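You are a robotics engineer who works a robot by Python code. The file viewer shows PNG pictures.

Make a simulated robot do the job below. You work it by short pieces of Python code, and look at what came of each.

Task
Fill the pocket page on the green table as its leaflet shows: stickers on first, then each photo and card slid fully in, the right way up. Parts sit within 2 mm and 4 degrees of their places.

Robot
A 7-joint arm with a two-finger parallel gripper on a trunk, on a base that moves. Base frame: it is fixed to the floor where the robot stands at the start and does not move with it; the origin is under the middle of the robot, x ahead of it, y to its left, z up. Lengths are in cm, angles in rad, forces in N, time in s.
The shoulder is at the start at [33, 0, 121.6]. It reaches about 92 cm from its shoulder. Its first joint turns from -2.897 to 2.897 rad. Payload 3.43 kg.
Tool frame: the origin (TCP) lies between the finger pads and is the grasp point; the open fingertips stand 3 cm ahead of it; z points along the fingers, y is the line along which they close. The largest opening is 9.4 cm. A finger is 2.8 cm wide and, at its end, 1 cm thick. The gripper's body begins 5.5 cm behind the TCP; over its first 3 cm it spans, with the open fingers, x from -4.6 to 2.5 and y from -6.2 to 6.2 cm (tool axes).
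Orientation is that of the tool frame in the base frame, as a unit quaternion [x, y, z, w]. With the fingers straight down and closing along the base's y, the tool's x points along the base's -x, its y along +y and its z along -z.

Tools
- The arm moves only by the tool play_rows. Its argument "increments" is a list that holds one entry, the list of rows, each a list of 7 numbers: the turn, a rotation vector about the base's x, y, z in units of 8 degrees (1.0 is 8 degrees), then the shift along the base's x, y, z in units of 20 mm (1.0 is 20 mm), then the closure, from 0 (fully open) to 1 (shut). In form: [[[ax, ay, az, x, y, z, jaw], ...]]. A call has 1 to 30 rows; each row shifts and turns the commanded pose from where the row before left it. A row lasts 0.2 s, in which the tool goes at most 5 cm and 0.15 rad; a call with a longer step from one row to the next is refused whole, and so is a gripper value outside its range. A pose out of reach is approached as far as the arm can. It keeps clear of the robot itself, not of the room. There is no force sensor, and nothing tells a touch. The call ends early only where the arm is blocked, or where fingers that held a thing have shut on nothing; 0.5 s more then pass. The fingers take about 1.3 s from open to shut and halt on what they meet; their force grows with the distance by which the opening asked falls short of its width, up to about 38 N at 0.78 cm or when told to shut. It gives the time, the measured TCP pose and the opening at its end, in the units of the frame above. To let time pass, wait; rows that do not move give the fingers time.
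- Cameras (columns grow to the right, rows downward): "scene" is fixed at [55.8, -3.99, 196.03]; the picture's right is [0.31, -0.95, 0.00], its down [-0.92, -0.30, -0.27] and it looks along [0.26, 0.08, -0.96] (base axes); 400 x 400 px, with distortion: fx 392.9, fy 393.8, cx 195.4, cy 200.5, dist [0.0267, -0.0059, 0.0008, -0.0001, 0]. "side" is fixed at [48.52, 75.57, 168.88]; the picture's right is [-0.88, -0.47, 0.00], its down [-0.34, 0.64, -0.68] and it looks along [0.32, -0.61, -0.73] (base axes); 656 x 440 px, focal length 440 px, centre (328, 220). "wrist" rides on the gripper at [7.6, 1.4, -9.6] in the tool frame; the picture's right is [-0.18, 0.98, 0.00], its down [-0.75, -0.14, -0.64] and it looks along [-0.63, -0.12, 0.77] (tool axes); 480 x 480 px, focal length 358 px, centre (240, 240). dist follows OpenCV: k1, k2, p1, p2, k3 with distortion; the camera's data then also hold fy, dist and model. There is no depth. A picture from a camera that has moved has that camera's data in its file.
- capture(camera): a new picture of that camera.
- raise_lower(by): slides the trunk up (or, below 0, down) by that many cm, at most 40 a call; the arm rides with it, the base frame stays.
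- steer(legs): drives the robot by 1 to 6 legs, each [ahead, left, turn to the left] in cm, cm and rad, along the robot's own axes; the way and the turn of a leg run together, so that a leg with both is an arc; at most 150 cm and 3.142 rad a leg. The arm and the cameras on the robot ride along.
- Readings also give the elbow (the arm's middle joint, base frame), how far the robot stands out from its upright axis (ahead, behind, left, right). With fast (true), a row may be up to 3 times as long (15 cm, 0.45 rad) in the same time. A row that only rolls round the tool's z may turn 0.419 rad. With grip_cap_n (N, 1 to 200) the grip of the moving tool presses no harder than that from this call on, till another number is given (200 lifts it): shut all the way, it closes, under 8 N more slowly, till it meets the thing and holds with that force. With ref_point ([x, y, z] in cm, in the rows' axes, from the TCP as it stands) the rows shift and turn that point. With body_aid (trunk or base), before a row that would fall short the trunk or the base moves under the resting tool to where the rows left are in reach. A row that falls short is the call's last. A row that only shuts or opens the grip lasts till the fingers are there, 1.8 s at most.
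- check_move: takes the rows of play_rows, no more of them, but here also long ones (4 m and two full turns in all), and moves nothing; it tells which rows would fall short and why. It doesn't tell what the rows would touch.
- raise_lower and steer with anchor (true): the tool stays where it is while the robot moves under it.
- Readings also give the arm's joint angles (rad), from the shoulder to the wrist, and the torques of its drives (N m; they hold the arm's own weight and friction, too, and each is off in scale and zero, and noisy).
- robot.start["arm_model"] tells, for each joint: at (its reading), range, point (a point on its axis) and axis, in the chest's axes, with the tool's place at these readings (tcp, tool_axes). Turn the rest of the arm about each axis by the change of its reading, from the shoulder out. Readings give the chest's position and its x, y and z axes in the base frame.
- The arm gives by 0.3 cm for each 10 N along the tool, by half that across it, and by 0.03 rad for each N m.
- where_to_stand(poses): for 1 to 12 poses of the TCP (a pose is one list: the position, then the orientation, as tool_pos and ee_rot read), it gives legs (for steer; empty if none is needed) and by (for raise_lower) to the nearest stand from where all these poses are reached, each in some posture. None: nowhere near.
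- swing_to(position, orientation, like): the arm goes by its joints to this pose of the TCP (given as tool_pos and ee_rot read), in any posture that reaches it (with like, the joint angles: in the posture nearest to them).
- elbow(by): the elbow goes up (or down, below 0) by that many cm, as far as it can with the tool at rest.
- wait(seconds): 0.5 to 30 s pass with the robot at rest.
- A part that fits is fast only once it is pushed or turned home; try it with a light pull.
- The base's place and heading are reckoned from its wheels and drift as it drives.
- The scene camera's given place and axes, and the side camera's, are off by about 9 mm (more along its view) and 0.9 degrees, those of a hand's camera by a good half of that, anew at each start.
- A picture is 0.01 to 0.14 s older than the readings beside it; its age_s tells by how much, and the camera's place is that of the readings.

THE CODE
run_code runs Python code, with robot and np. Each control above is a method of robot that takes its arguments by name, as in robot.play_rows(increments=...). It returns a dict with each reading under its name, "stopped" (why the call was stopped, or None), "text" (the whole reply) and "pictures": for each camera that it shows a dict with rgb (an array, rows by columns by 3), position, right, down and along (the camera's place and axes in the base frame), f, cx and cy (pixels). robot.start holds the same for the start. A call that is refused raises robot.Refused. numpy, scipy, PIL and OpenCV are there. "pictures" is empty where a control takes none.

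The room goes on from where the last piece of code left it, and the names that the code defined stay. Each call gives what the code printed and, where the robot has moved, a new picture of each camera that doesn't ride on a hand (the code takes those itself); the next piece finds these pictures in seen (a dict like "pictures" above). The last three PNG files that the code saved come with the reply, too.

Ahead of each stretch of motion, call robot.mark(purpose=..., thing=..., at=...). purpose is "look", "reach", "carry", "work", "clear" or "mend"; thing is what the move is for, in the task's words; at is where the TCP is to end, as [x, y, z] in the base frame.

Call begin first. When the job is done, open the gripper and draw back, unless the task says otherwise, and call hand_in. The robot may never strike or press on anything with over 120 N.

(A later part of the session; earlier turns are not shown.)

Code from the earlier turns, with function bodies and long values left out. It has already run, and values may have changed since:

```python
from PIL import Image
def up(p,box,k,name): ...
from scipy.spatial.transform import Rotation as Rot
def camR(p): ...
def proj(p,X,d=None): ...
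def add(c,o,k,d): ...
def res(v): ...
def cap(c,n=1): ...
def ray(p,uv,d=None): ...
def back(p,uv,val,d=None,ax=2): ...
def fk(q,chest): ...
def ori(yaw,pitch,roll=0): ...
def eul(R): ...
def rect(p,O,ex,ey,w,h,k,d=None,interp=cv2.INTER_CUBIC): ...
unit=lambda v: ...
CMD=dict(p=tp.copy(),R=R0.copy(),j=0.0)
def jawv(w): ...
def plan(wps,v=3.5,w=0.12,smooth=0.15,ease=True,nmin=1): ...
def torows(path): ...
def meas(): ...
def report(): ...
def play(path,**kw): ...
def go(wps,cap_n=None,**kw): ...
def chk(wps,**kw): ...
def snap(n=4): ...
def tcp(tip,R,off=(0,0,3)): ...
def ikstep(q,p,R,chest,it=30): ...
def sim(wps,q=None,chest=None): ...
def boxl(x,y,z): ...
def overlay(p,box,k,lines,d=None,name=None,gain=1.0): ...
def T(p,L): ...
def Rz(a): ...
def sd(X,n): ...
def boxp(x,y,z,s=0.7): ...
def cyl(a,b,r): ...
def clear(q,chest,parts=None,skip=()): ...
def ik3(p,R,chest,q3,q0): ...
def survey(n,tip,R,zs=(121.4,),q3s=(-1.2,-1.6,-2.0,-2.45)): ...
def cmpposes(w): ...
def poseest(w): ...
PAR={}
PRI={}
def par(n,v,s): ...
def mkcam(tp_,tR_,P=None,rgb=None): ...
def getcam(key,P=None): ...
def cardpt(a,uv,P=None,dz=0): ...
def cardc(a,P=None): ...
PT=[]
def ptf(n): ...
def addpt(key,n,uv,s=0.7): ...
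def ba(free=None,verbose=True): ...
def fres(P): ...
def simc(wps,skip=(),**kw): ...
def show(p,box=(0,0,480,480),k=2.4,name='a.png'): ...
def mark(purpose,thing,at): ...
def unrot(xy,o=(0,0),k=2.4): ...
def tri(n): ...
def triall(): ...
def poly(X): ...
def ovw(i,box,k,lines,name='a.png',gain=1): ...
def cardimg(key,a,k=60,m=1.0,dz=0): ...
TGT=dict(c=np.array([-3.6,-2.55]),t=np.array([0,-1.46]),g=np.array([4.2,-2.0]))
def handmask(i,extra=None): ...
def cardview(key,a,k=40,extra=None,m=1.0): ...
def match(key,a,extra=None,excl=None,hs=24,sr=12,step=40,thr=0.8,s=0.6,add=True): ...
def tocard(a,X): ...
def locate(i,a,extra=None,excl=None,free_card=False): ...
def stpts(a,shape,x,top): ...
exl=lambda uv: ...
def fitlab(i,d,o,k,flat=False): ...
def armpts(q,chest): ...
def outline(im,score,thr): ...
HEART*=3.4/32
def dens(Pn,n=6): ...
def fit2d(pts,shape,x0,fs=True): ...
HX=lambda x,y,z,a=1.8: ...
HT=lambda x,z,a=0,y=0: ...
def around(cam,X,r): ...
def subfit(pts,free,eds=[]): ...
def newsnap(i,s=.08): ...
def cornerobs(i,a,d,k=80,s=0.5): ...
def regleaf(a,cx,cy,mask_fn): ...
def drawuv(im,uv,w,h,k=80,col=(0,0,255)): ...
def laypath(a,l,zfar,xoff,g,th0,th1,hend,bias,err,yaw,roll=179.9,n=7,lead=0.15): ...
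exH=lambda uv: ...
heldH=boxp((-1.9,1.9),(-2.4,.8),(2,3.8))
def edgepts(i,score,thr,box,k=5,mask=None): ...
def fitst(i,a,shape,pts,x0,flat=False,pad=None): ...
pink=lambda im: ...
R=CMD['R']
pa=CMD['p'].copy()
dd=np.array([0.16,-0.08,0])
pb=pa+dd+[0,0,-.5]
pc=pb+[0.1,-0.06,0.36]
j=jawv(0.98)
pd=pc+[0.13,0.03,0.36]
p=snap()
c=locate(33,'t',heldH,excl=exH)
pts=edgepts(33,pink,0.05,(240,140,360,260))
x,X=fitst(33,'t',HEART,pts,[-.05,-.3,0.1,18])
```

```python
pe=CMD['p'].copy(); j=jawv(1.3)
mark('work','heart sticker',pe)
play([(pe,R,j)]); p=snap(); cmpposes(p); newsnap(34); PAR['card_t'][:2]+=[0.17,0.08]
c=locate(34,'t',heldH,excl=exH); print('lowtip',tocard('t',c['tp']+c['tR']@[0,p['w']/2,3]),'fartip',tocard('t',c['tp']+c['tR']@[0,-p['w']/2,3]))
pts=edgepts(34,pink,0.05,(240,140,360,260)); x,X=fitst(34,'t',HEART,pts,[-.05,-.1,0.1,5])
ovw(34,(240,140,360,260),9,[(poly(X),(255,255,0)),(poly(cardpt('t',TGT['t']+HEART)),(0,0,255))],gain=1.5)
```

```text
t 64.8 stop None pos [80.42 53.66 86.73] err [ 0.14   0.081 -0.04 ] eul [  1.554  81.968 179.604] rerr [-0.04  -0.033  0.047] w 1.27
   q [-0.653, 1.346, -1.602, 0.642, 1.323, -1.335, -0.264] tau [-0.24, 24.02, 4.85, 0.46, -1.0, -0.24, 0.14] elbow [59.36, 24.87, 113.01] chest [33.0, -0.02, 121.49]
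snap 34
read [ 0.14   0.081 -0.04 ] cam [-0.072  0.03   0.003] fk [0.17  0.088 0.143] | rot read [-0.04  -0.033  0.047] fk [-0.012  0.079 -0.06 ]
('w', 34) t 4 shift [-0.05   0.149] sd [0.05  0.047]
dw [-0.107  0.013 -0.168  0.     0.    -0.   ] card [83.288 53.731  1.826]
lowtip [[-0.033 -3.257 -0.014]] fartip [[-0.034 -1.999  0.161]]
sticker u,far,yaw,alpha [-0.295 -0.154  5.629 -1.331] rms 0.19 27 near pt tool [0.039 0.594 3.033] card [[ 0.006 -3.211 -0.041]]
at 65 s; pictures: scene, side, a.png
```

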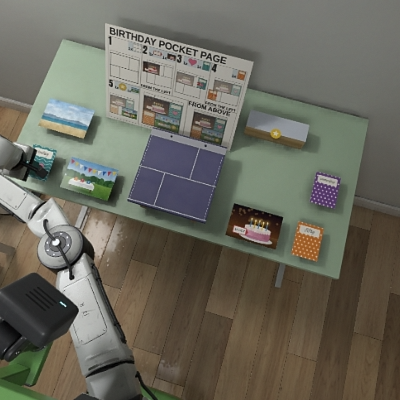

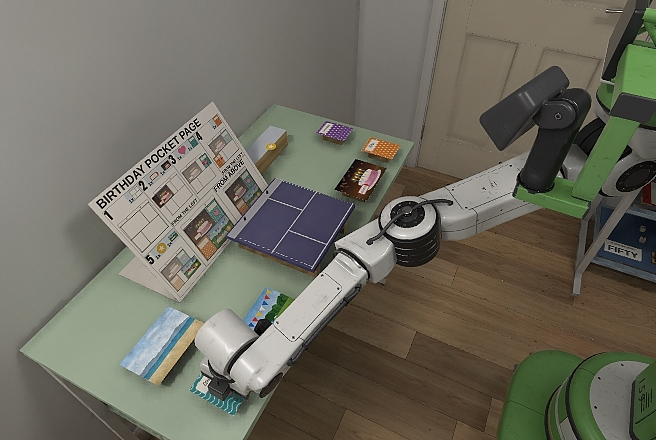

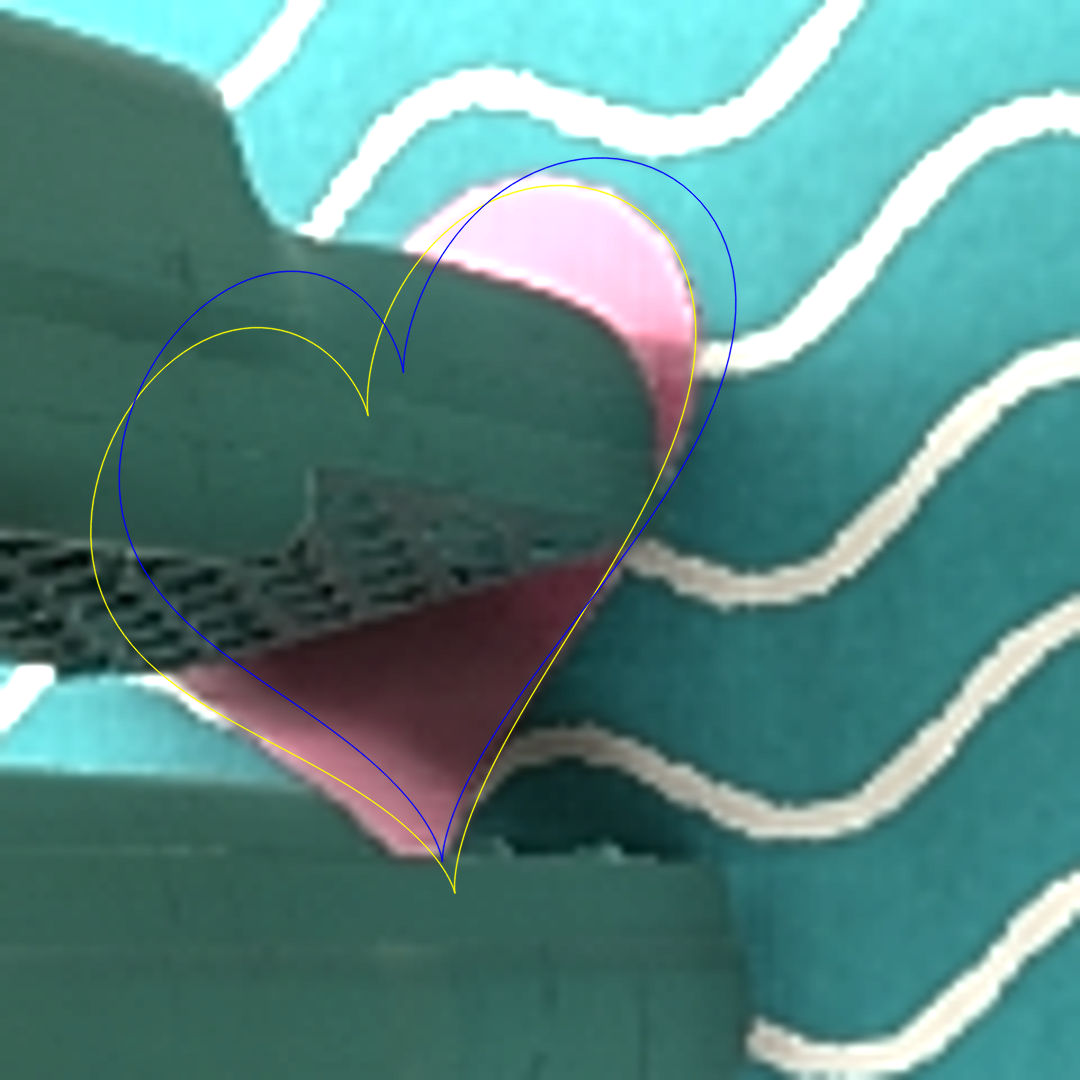

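```python
def relocate(i,a,extra=None,excl=None):
    newsnap(i); PAR['w%d'%i][:]=0
    o=match(('w',i),a,extra,excl,sr=17,add=False,thr=.7)
    if len(o): PAR['card_'+a][:2]=cardpt(a,np.median(o[:,2:4],0))[0,:2]
    PRI['card_'+a]=(PAR['card_'+a].copy(),np.array([5,5,20.]))
    locate(i,a,extra,excl,True); return locate(i,a,extra,excl,True)
c=relocate(34,'t',heldH,exH); print('lowtip',tocard('t',c['tp']+c['tR']@[0,p['w']/2,3]),'fartip',tocard('t',c['tp']+c['tR']@[0,-p['w']/2,3]))
man=np.array([unrot(xy,(240,140),9) for xy in [(410,240),(470,192),(540,177),(620,200),(680,265),(697,340),(680,440),(610,575),(550,660),(490,745),(455,815),(445,850),(388,848),(345,803),(280,752),(220,707),(180,675)]])
x,X=fitst(34,'t',HEART,man,[-.05,-.2,0.1,5]); x,X=fitst(34,'t',HEART,man,x,flat=True)
ovw(34,(210,110,440,320),5,[(poly(X),(255,255,0)),(poly(cardpt('t',TGT['t']+HEART)),(0,0,255)),(poly(cardc('t')),(255,0,0))],gain=1.5)
```

```text
('w', 34) t 8 shift [-0.124  0.146] sd [0.117 0.219]
('w', 34) t 4 shift [-0.008  0.123] sd [0.08 0.11]
dw [ 0.     0.    -0.509  0.     0.    -0.   ] card [83.224 53.727  4.069]
('w', 34) t 9 shift [-0.021  0.001] sd [0.005 0.108]
dw [ 0.     0.    -0.862  0.     0.001 -0.   ] card [83.121 53.606  3.85 ]
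lowtip [[-0.241 -2.974 -0.708]] fartip [[-0.197 -1.717 -0.533]]
sticker u,far,yaw,alpha [ -0.002  -0.025  -4.667 -10.771] rms 0.32 17 near pt tool [-0.005  0.672  2.83 ] card [[-0.248 -3.034 -0.544]]
sticker u,far,yaw,alpha [ 0.057 -0.109  1.413 -0.007] rms 1.23 17 near pt tool [0.381 0.725 2.243] card [[ 0.133 -3.181  0.03 ]]
at 65 s; pictures: a.png
```

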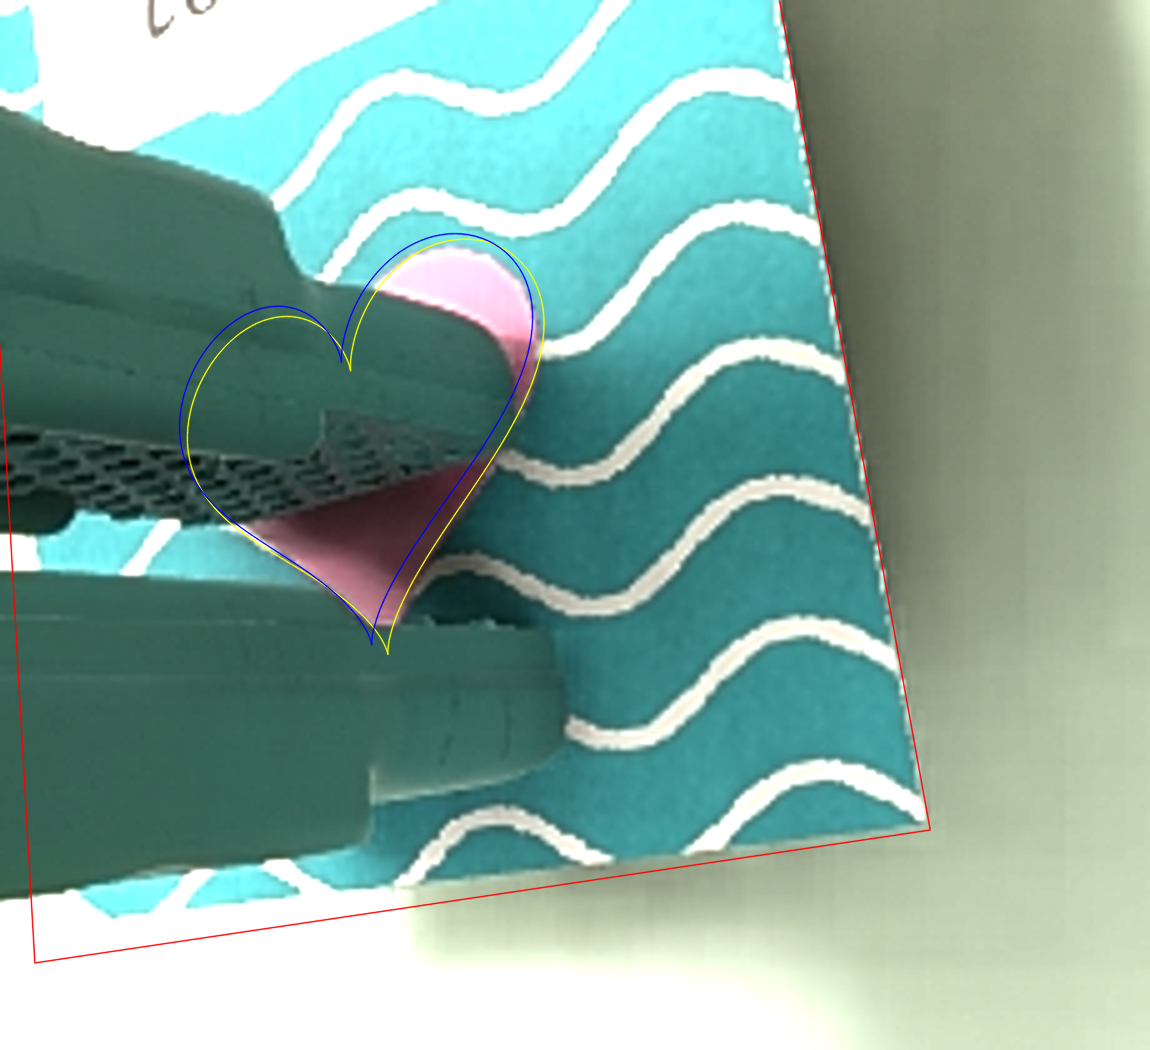

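```python
PAR['w34'][:]=0; PAR['card_t'][:]=[83.29,53.73,1.83]
ovw(34,(150,20,460,330),3.8,[(poly(cardc('t')),(255,0,0))],gain=1.2)
cc=getcam(('side',34)); b=(180,350,270,430)
Image.fromarray(np.hstack([overlay(getcam(('side',33)),b,8,[]),overlay(cc,b,8,[])])).save('b.png')
```

```text
at 65 s; pictures: a.png, b.png
```

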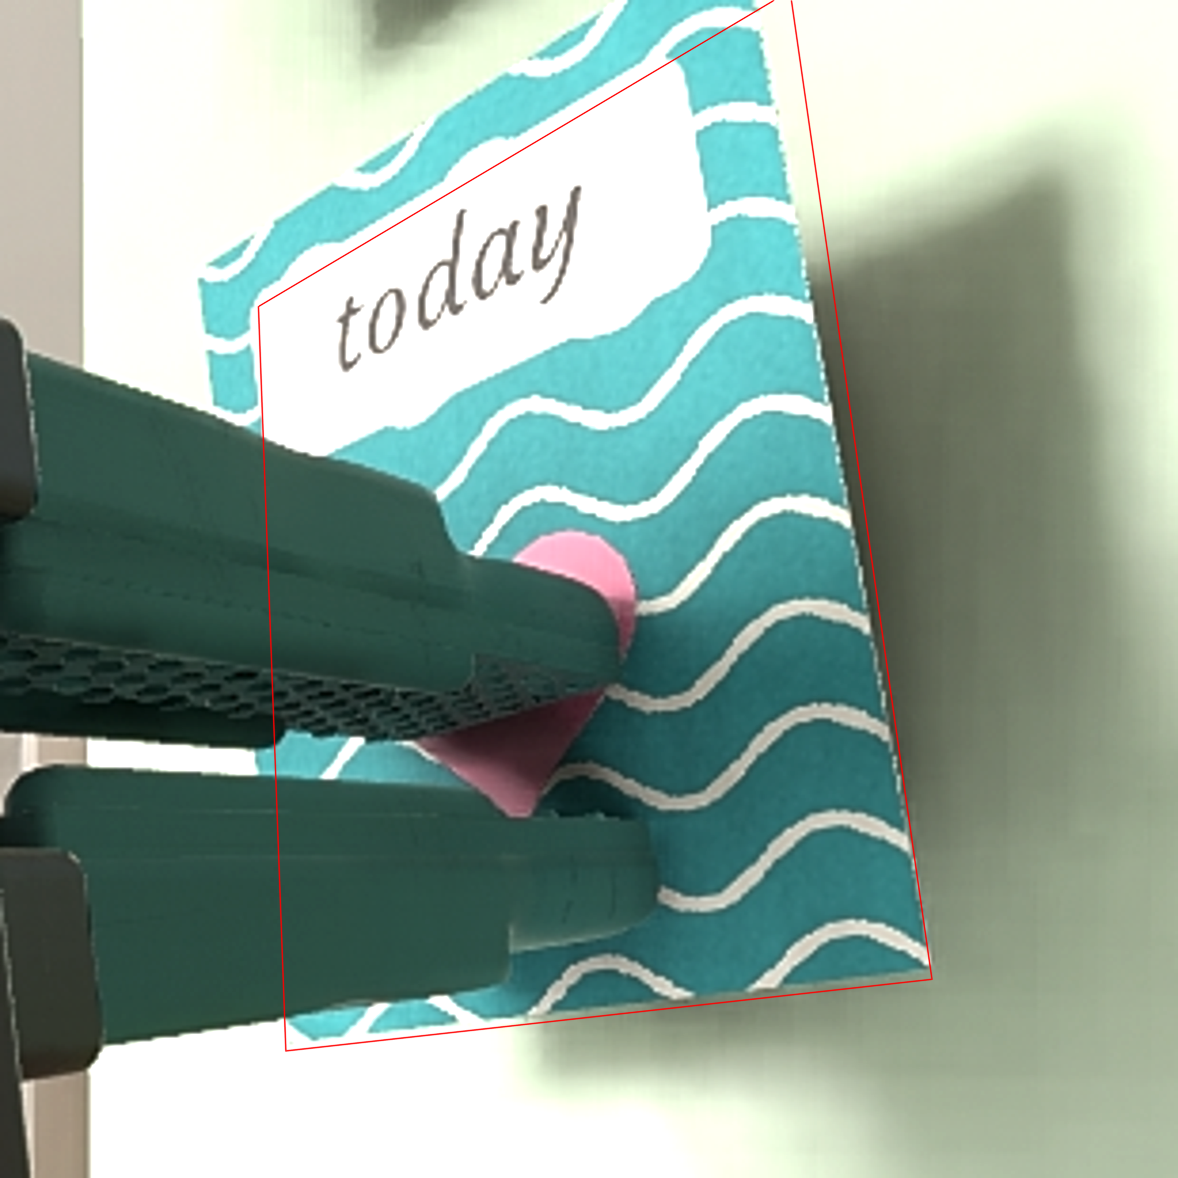

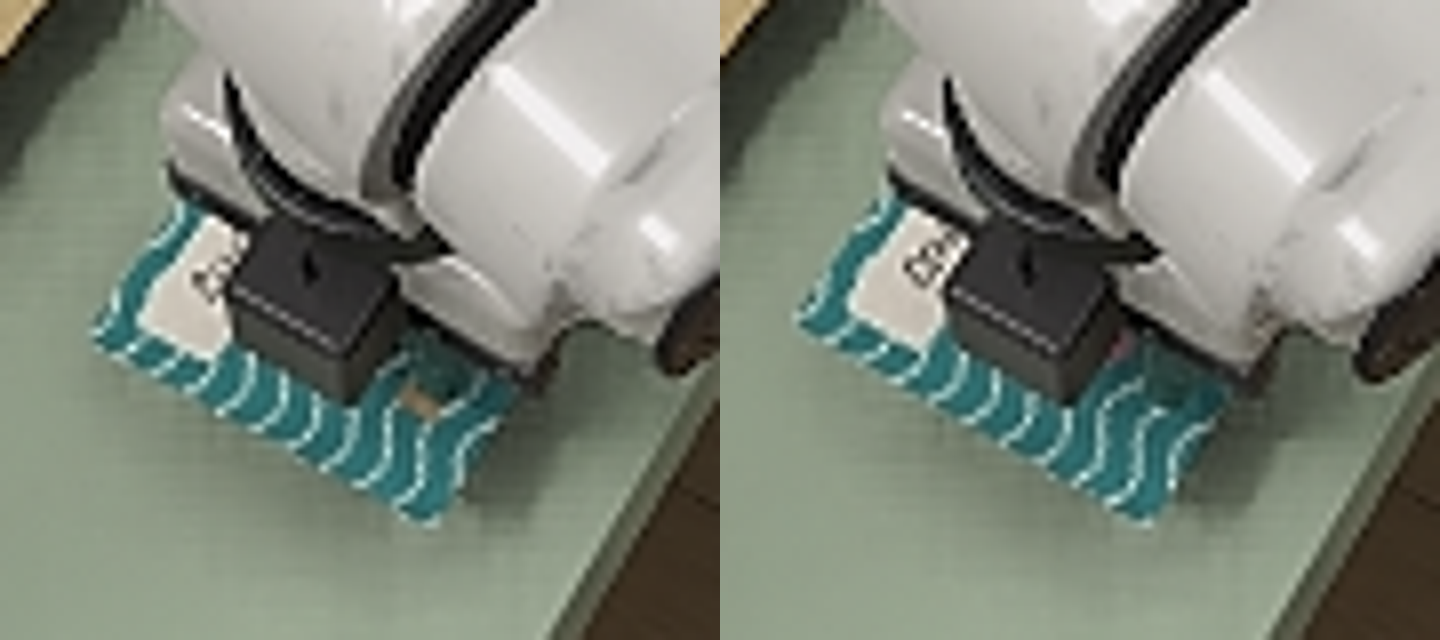

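```python
def cardT(a,P=None):
    P=P or PAR; x,y,t=P['card_'+a]; dz,rx,ry=P.get('tilt_'+a,np.zeros(3))
    return np.array([x,y,P['cz'][0]+dz]),Rot.from_euler('ZYX',[t,ry,rx],degrees=True).as_matrix()
def cardpt(a,uv,P=None,dz=0):
    o,R=cardT(a,P); uv=np.atleast_2d(uv); return np.c_[uv[:,1],-uv[:,0],np.full(len(uv),dz)]@R.T+o
def tocard(a,X):
    o,R=cardT(a); d=(np.atleast_2d(X)-o)@R; return np.c_[-d[:,1],d[:,0],d[:,2]]
par('tilt_t',[0,0,0],[3,20,20])
pp=[(('w',34),ptf('t'+n),np.array(unrot(xy,(150,20),3.8)),1,n) for n,xy in dict(TL=(196,268),BR=(930,967),BL=(286,1042)).items()]
subfit(pp,['card_t','tilt_t'])
def loc6(i,a,extra=None,excl=None):
    newsnap(i)
    for _ in range(2):
        n=len(PT); match(('w',i),a,extra,excl); pp=PT[n:]; del PT[n:]; subfit(pp,['card_'+a,'tilt_'+a])
    return getcam(('w',i))
c=loc6(34,'t',heldH,exH)
x,X=fitst(34,'t',HEART,man,[-.05,-.2,0.1,5]); x,X=fitst(34,'t',HEART,man,x,flat=True)
print('lowtip',tocard('t',c['tp']+c['tR']@[0,.64,3]),'fartip',tocard('t',c['tp']+c['tR']@[0,-.64,3]))
ovw(34,(210,110,440,320),5,[(poly(X),(255,255,0)),(poly(cardpt('t',TGT['t']+HEART)),(0,0,255)),(poly(cardc('t')),(255,0,0))],gain=1.5)
```

```text
cost 3.9058707589358956 n 30
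card_t [83.37  53.772  1.822]
tilt_t [ 0.505  0.558 -6.703]
('w', 34) t 16 shift [0.022 0.043] sd [0.006 0.018]
cost 4.365602627313778 n 56
card_t [83.367 53.721  1.787]
tilt_t [ 0.559  0.111 -6.765]
('w', 34) t 16 shift [-0.002 -0.001] sd [0.002 0.002]
cost 4.0179092562803245 n 56
card_t [83.367 53.722  1.782]
tilt_t [ 0.556  0.083 -6.798]
sticker u,far,yaw,alpha [-0.077 -0.171 -0.135 -0.421] rms 0.37 17 near pt tool [-0.059  0.624  2.976] card [[-0.084 -3.243  0.007]]
sticker u,far,yaw,alpha [-0.074 -0.176  0.014 -0.002] rms 0.37 17 near pt tool [-0.049  0.626  2.953] card [[-0.074 -3.245  0.03 ]]
lowtip [[-0.025 -3.258 -0.017]] fartip [[-0.027 -1.979  0.009]]
at 65 s; pictures: a.png
```

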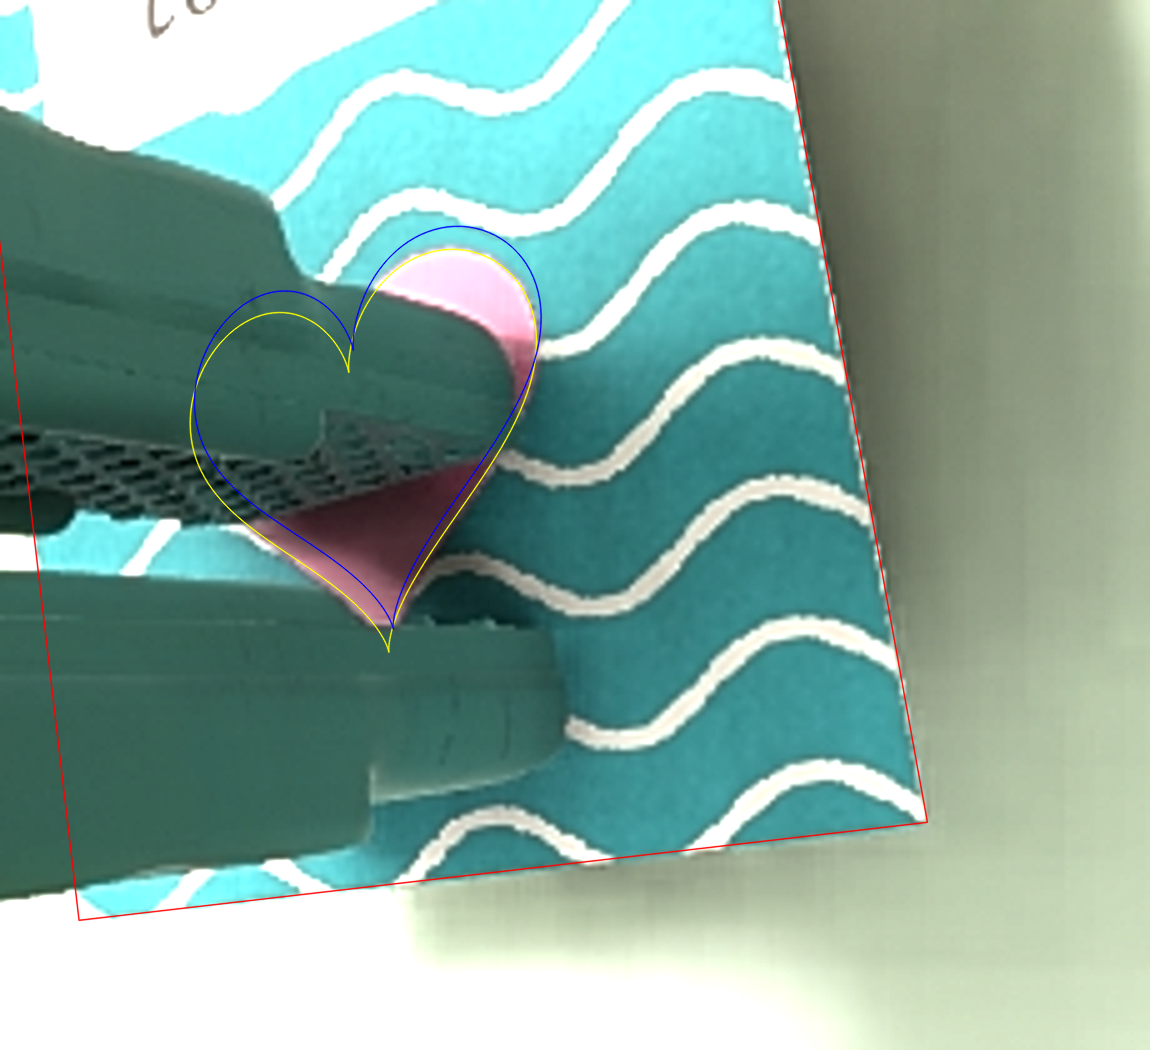

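```python
TGT['t']=np.array([0,-1.53])
j=jawv(1.61); mark('mend','heart sticker',pe)
play([(pe,R,j)]); p=snap(); cmpposes(p)
c=loc6(35,'t',heldH,exH); print('lowtip',tocard('t',c['tp']+c['tR']@[0,p['w']/2,3]),'fartip',tocard('t',c['tp']+c['tR']@[0,-p['w']/2,3]))
pts=edgepts(35,pink,0.05,(240,140,360,260)); x,X=fitst(35,'t',HEART,pts,[-.05,-.1,0.1,0.01],flat=True)
ovw(35,(240,140,360,260),9,[(poly(X),(255,255,0)),(poly(cardpt('t',TGT['t']+HEART)),(0,0,255))],gain=1.5)
```

```text
t 65.3 stop None pos [80.44 53.66 86.73] err [ 0.16   0.081 -0.04 ] eul [  1.525  82.135 179.657] rerr [-0.037  0.134 -0.035] w 1.58
   q [-0.656, 1.346, -1.602, 0.635, 1.325, -1.335, -0.269] tau [-0.73, 24.12, 4.19, -0.29, -0.98, 0.08, 0.1] elbow [59.34, 25.01, 113.05] chest [32.99, -0.02, 121.5]
snap 35
read [ 0.16   0.081 -0.04 ] cam [-0.058  0.027  0.006] fk [0.197 0.064 0.117] | rot read [-0.037  0.134 -0.035] fk [-0.086  0.122 -0.018]
('w', 35) t 16 shift [ 0.014 -0.075] sd [0.006 0.008]
cost 4.511724932767959 n 56
card_t [83.293 53.705  1.72 ]
tilt_t [ 0.544 -0.004 -7.029]
('w', 35) t 16 shift [0.001 0.001] sd [0.003 0.003]
cost 4.116888895423537 n 56
card_t [83.292 53.703  1.742]
tilt_t [ 0.55   0.081 -6.957]
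lowtip [[-0.027 -3.316 -0.023]] fartip [[-0.031 -1.737  0.003]]
sticker u,far,yaw,alpha [-0.092 -0.214  1.183  0.007] rms 0.2 105 near pt tool [-0.001  0.756  2.948] card [[-0.028 -3.283  0.03 ]]
at 65 s; pictures: scene, side, a.png
```

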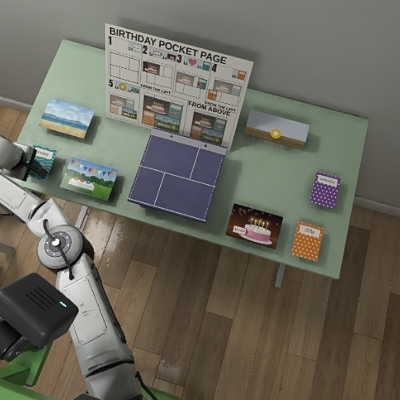

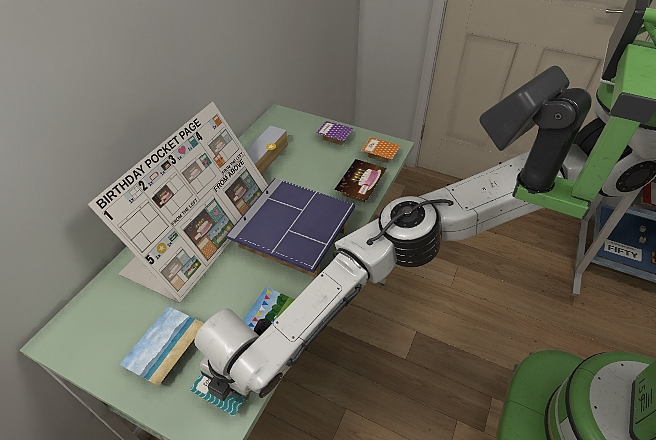

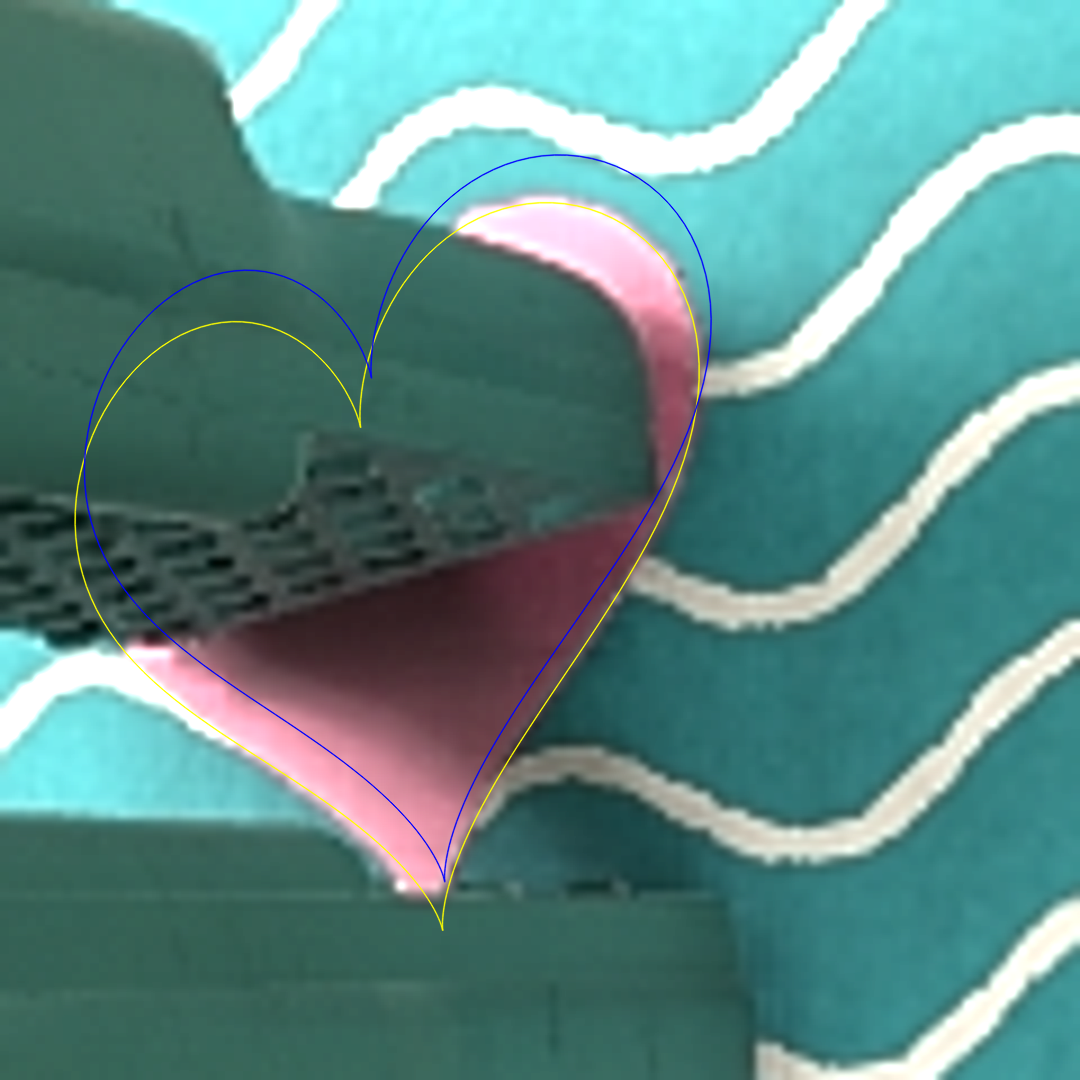

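```python
pf=pe+[0,0,0.9]
play([(pe+[0,0,.12],R,j),(pe+[0,0,.3],R,j),(pe+[0,0,.6],R,j),(pf,R,j)]); p=snap(6); cmpposes(p)
PAR['tilt_t'][:]=0
c=loc6(36,'t',None,exH); print('lowtip',tocard('t',c['tp']+c['tR']@[0,p['w']/2,3]),'fartip',tocard('t',c['tp']+c['tR']@[0,-p['w']/2,3]))
pts=edgepts(36,pink,0.05,(240,140,370,260)); x,X=fitst(36,'t',HEART,pts,[-.05,-.1,0.1,2]); x,X=fitst(36,'t',HEART,pts,x,flat=True)
ovw(36,(240,140,370,260),9,[(poly(X),(255,255,0)),(poly(cardpt('t',TGT['t']+HEART)),(0,0,255))],gain=1.2)
im,(w,h)=regleaf('t',936.5,401.4,lambda u,v:(np.abs(u)>2.1)|(np.abs(v+1.5)>1.9))
Image.fromarray(np.hstack([drawuv(im,HEART+TGT['t'],w,h),drawuv(cardview(('w',36),'t',80)[0][:im.shape[0],:im.shape[1]].copy(),HEART+TGT['t'],w,h)])[330:]).save('b.png')
```

```text
t 66.6 stop None pos [80.34 53.52 87.44] err [ 0.06  -0.059 -0.23 ] eul [   2.103   82.053 -179.765] rerr [ 0.045  0.055 -0.029] w 1.59
   q [-0.63, 1.374, -1.658, 0.693, 1.372, -1.332, -0.236] tau [-0.6, 26.24, 5.1, -0.09, -1.12, 0.01, 0.08] elbow [60.65, 24.32, 113.98] chest [33.0, -0.01, 121.5]
snap 36
read [ 0.06  -0.059 -0.23 ] cam [-0.056 -0.009 -0.23 ] fk [ 0.092  0.023 -0.02 ] | rot read [ 0.045  0.055 -0.029] fk [-0.12   0.056  0.017]
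('w', 36) t 24 shift [-0.001 -0.074] sd [0.012 0.008]
cost 4.79417500043268 n 72
card_t [83.209 53.695  1.988]
tilt_t [0.011 0.132 0.189]
('w', 36) t 26 shift [-0.  0.] sd [0.003 0.003]
cost 4.154632403266407 n 76
card_t [83.216 53.7    1.954]
tilt_t [-0.007  0.043  0.106]
lowtip [[ 0.034 -3.293  0.833]] fartip [[ 0.035 -1.719  1.055]]
sticker u,far,yaw,alpha [-0.09  -0.214  1.396 -0.281] rms 0.18 132 near pt tool [-0.052  0.903  3.811] card [[-0.016 -3.287  0.015]]
sticker u,far,yaw,alpha [-0.088 -0.218  1.483 -0.002] rms 0.19 132 near pt tool [-0.044  0.904  3.796] card [[-0.008 -3.29   0.03 ]]
[ 2.246 -1.893 -0.157  0.207  0.056 -0.278] -0.909422552334657
at 67 s; pictures: scene, side, a.png, b.png
```

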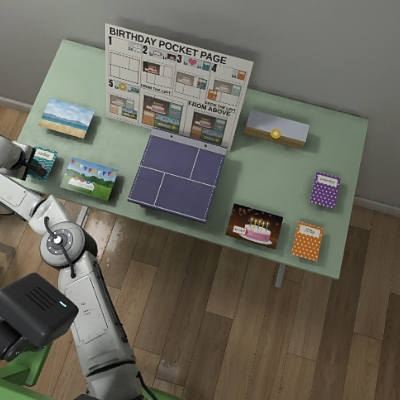

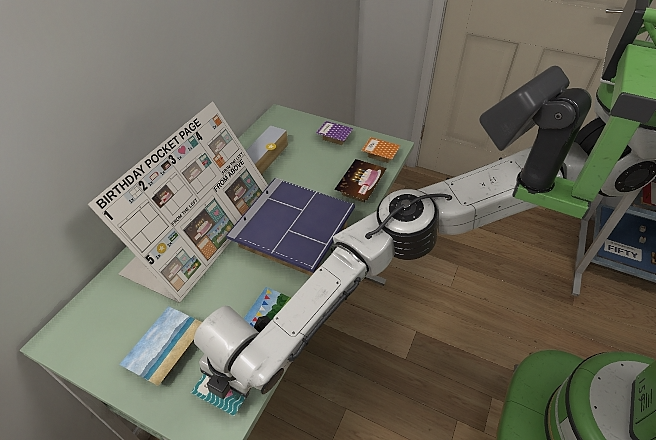

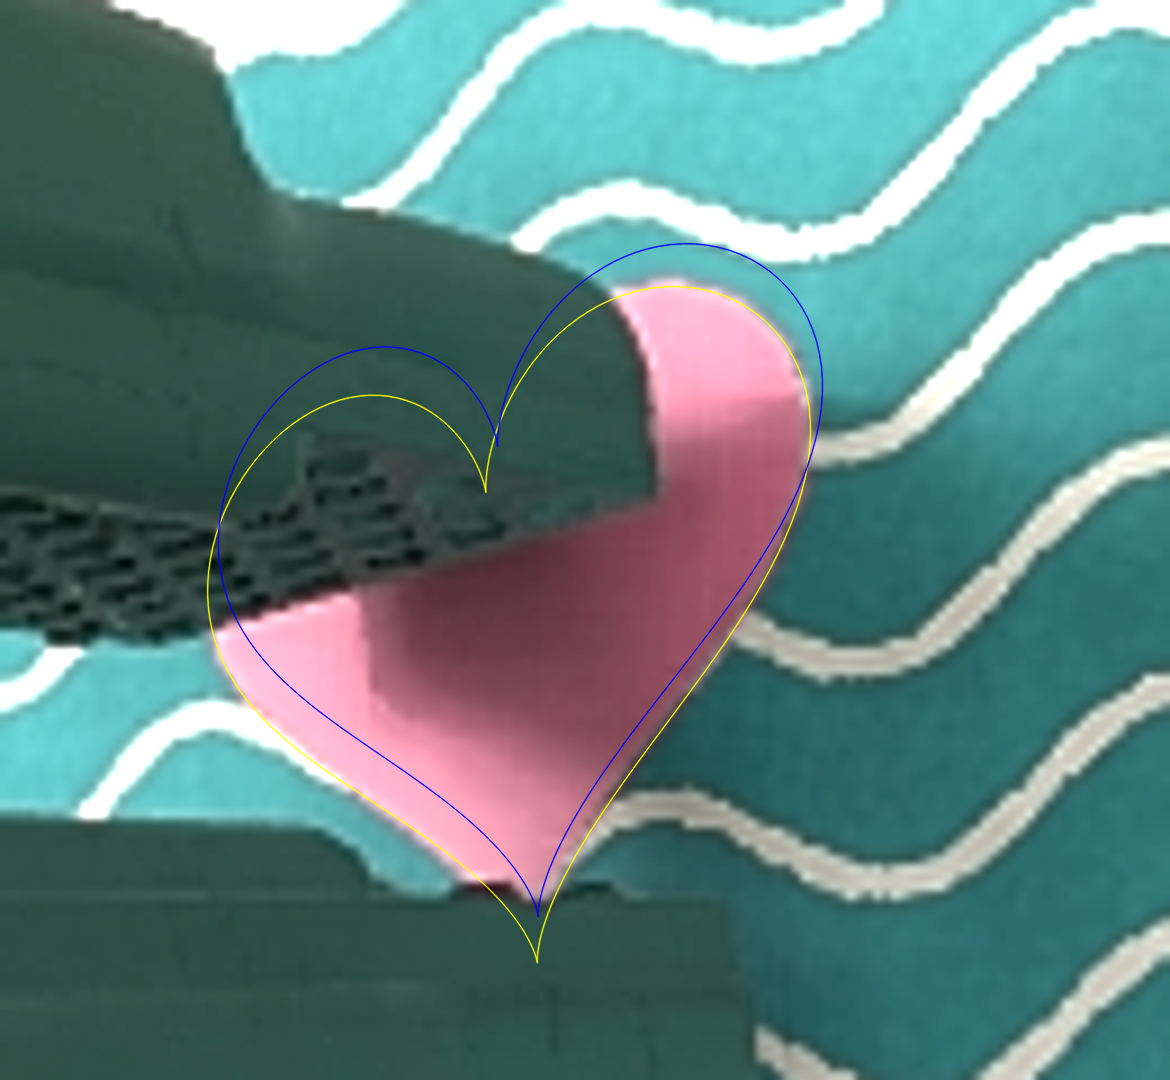

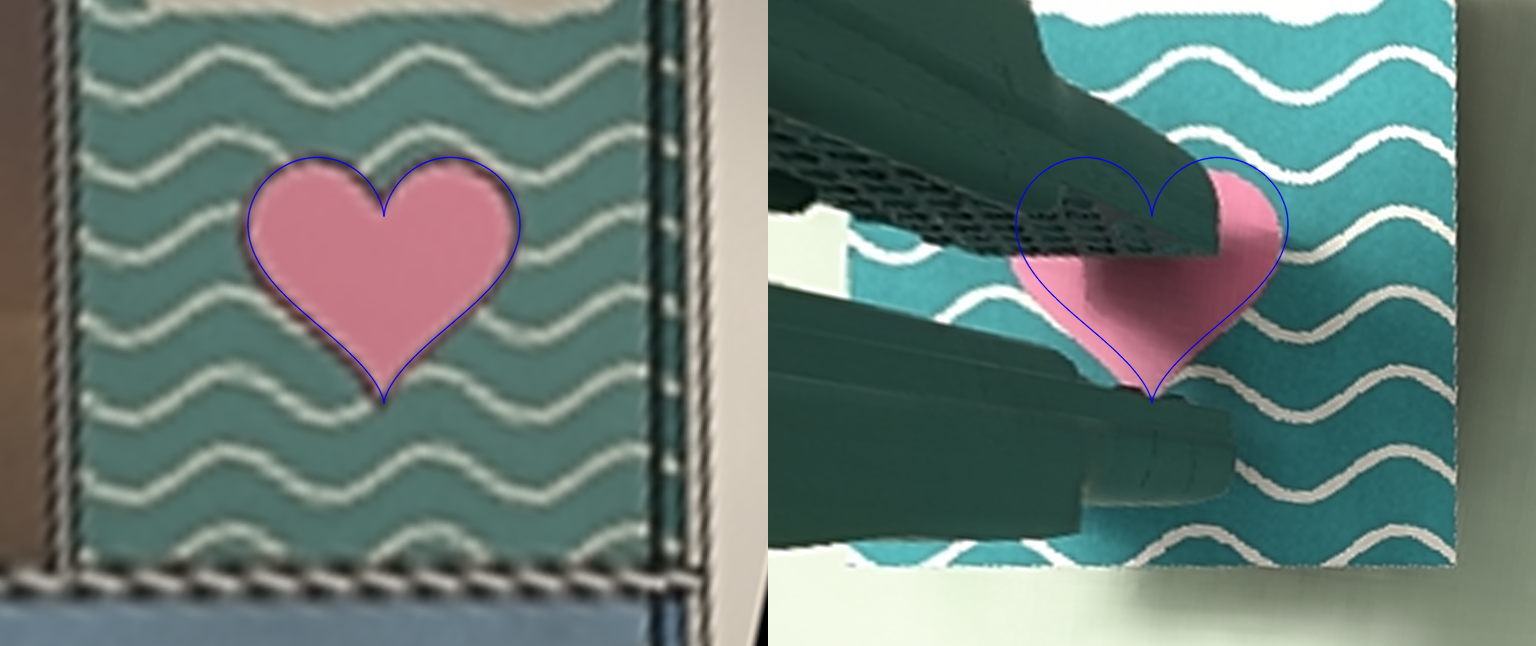

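```python
PAR['tilt_t'][:]=0
Rn=Rz(1.95)@Rot.from_euler('x',15,degrees=True).as_matrix()@ori(0,90,180); print(Rn)
offN=(1.38,0,3)
ph=tcp(cardpt('t',(-0.03,-0.45),dz=0.7)[0],Rn,offN); pi_=tcp(cardpt('t',(-0.03,-0.45),dz=-0.1)[0],Rn,offN)
sim([(ph,Rn),(pi_,Rn)])
path=plan([(ph+[0,0,.15],Rn,j)],w=0.07)+[(ph+(pi_-ph)*s,Rn,j) for s in (.3,.65,.9,1)]
t=robot.check_move(increments=[torows(path)])['text']; print(t)
if t=='every row is in reach':
    mark('mend','heart sticker',pi_); play(path); p=snap(); cmpposes(p)
    c=loc6(37,'t',None,exH); print('tips',tocard('t',c['tp']+np.array([[1.38,1.3,3],[1.38,-1.3,3]])@c['tR'].T))
    ovw(37,(210,110,440,320),5,[(poly(cardpt('t',TGT['t']+HEART)),(0,0,255)),(poly(cardc('t')),(255,0,0))],gain=1.2)
```

```text
[[ 0.033 -0.999 -0.009]
 [-0.965 -0.034  0.259]
 [-0.259 -0.    -0.966]]
[82.747 54.271 87.546] [ 92.  75. -90.] q [-0.57  1.35 -1.51  0.61  1.5  -1.19 -0.45] elb [ 61.4  22.8 113.5] wr [ 82.9  49.  107.3] a6 [ 0.91 -0.39 -0.11] 
[82.747 54.271 86.746] [ 92.  75. -90.] q [-0.6   1.34 -1.5   0.56  1.51 -1.18 -0.48] elb [ 60.8  23.4 113.2] wr [ 82.9  49.  106.5] a6 [ 0.9  -0.41 -0.12] 
every row is in reach
t 69.0 stop None pos [82.84 54.35 86.73] err [ 0.093  0.079 -0.016] eul [ 92.063  75.044 -89.572] rerr [-0.048  0.109 -0.301] w 1.58
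   q [-0.616, 1.337, -1.478, 0.518, 1.501, -1.182, -0.494] tau [-0.3, 22.48, 3.1, 0.98, -0.56, -0.05, 0.13] elbow [60.23, 24.08, 113.19] chest [32.98, -0.02, 121.51]
snap 37
read [ 0.093  0.079 -0.016] cam [-0.094 -0.025 -0.002] fk [0.148 0.047 0.132] | rot read [-0.048  0.109 -0.301] fk [-0.019  0.158 -0.366]
('w', 37) t 30 shift [0.046 0.005] sd [0.011 0.023]
cost 5.80968351359396 n 84
card_t [83.236 53.697  1.925]
tilt_t [-0.057  0.086  0.125]
('w', 37) t 30 shift [-0.001  0.   ] sd [0.003 0.002]
cost 4.121240659255209 n 84
card_t [83.236 53.698  1.91 ]
tilt_t [-0.056  0.077  0.107]
tips [[-0.083 -1.734 -0.002]
 [-0.07   0.866 -0.002]]
at 69 s; pictures: scene, side, a.png
```

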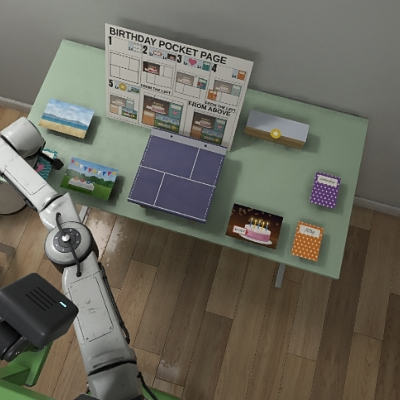

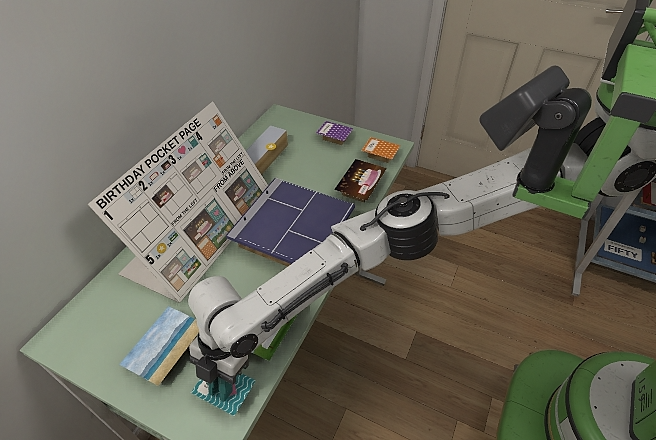

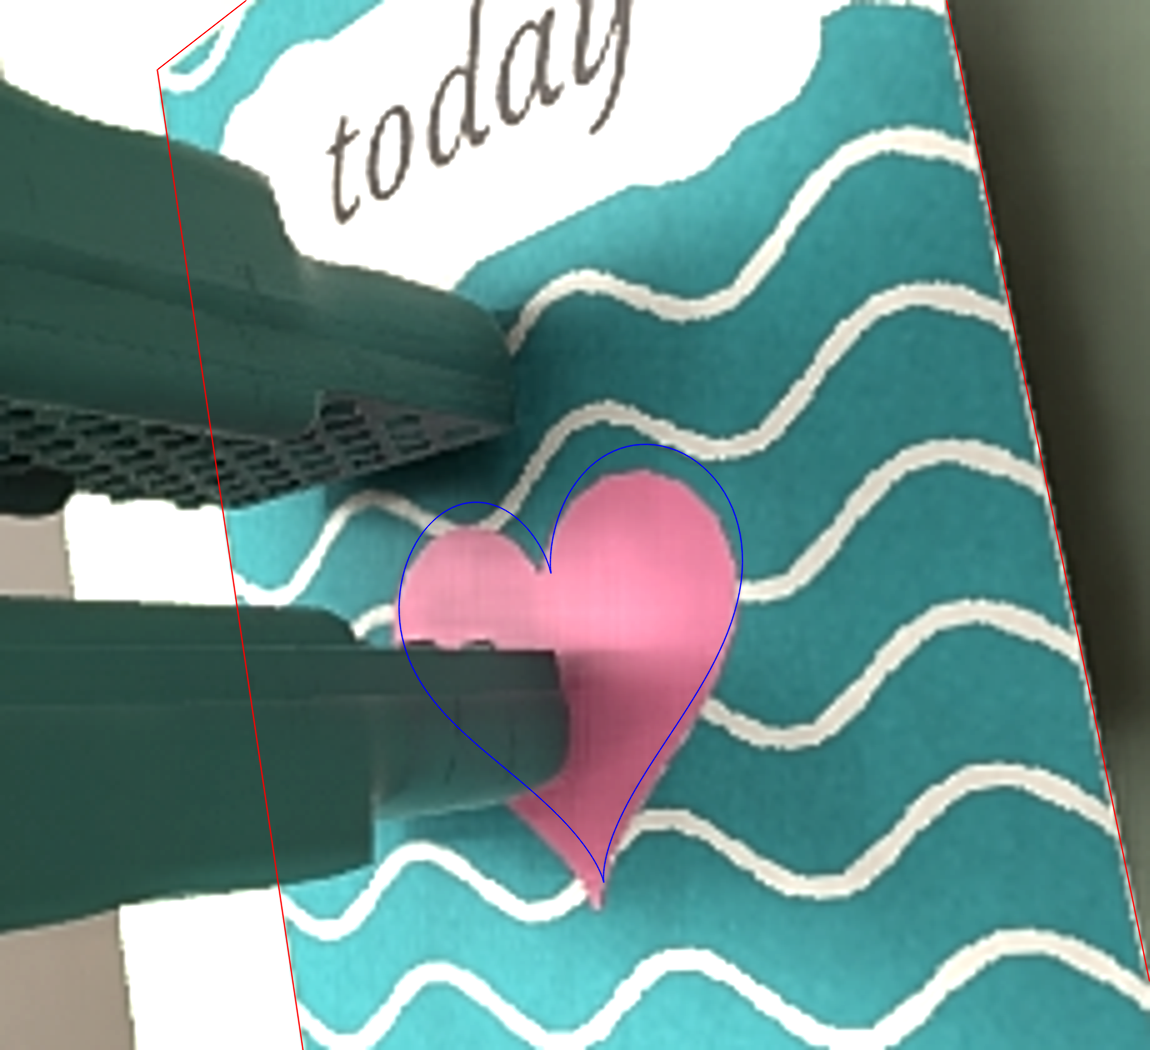

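```python
pts=edgepts(37,pink,0.05,(270,180,380,300)); x,X=fitst(37,'t',HEART,pts,[-.05,-.2,0.1,.01],flat=True)
j=jawv(1.29)
play([(pi_,Rn,j)]); p=snap(); cmpposes(p)
c=loc6(38,'t',None,exH); print('tips',tocard('t',c['tp']+np.array([[1.38,p['w']/2+.5,3],[1.38,-p['w']/2-.5,3]])@c['tR'].T))
pts=edgepts(38,pink,0.05,(270,180,380,300)); x,X=fitst(38,'t',HEART,pts,[-.05,-.1,0.1,.01],flat=True)
ovw(38,(210,110,440,320),5,[(poly(cardpt('t',TGT['t']+HEART)),(0,0,255)),(poly(cardc('t')),(255,0,0))],gain=1.2)
```

```text
sticker u,far,yaw,alpha [-0.054 -0.183 -0.142 -0.044] rms 0.61 295 near pt tool [1.4   2.822 2.964] card [[-0.062 -3.256  0.028]]
t 69.8 stop None pos [82.77 54.4  86.77] err [0.023 0.129 0.024] eul [ 92.382  75.123 -89.252] rerr [-0.13   0.188 -0.29 ] w 1.27
   q [-0.62, 1.337, -1.478, 0.515, 1.501, -1.183, -0.496] tau [0.09, 23.29, 3.7, 0.79, -0.89, 0.35, 0.09] elbow [60.41, 24.0, 113.52] chest [32.98, -0.03, 121.51]
snap 38
read [0.023 0.129 0.024] cam [-0.046  0.074  0.082] fk [0.015 0.144 0.109] | rot read [-0.13   0.188 -0.29 ] fk [-0.11   0.143 -0.185]
('w', 38) t 33 shift [-0.085  0.031] sd [0.011 0.015]
cost 6.022364400869799 n 90
card_t [83.26  53.761  1.943]
tilt_t [-0.021  0.05  -0.007]
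('w', 38) t 33 shift [-0.     0.001] sd [0.005 0.004]
cost 4.8592987038260285 n 90
card_t [83.26  53.755  1.954]
tilt_t [-0.017 -0.018  0.058]
tips [[-0.103 -1.647 -0.006]
 [-0.093  0.623 -0.01 ]]
sticker u,far,yaw,alpha [-0.053 -0.179 -0.363 -0.04 ] rms 0.66 295 near pt tool [1.409 2.74  2.96 ] card [[-0.073 -3.252  0.028]]
at 70 s; pictures: scene, side, a.png
```

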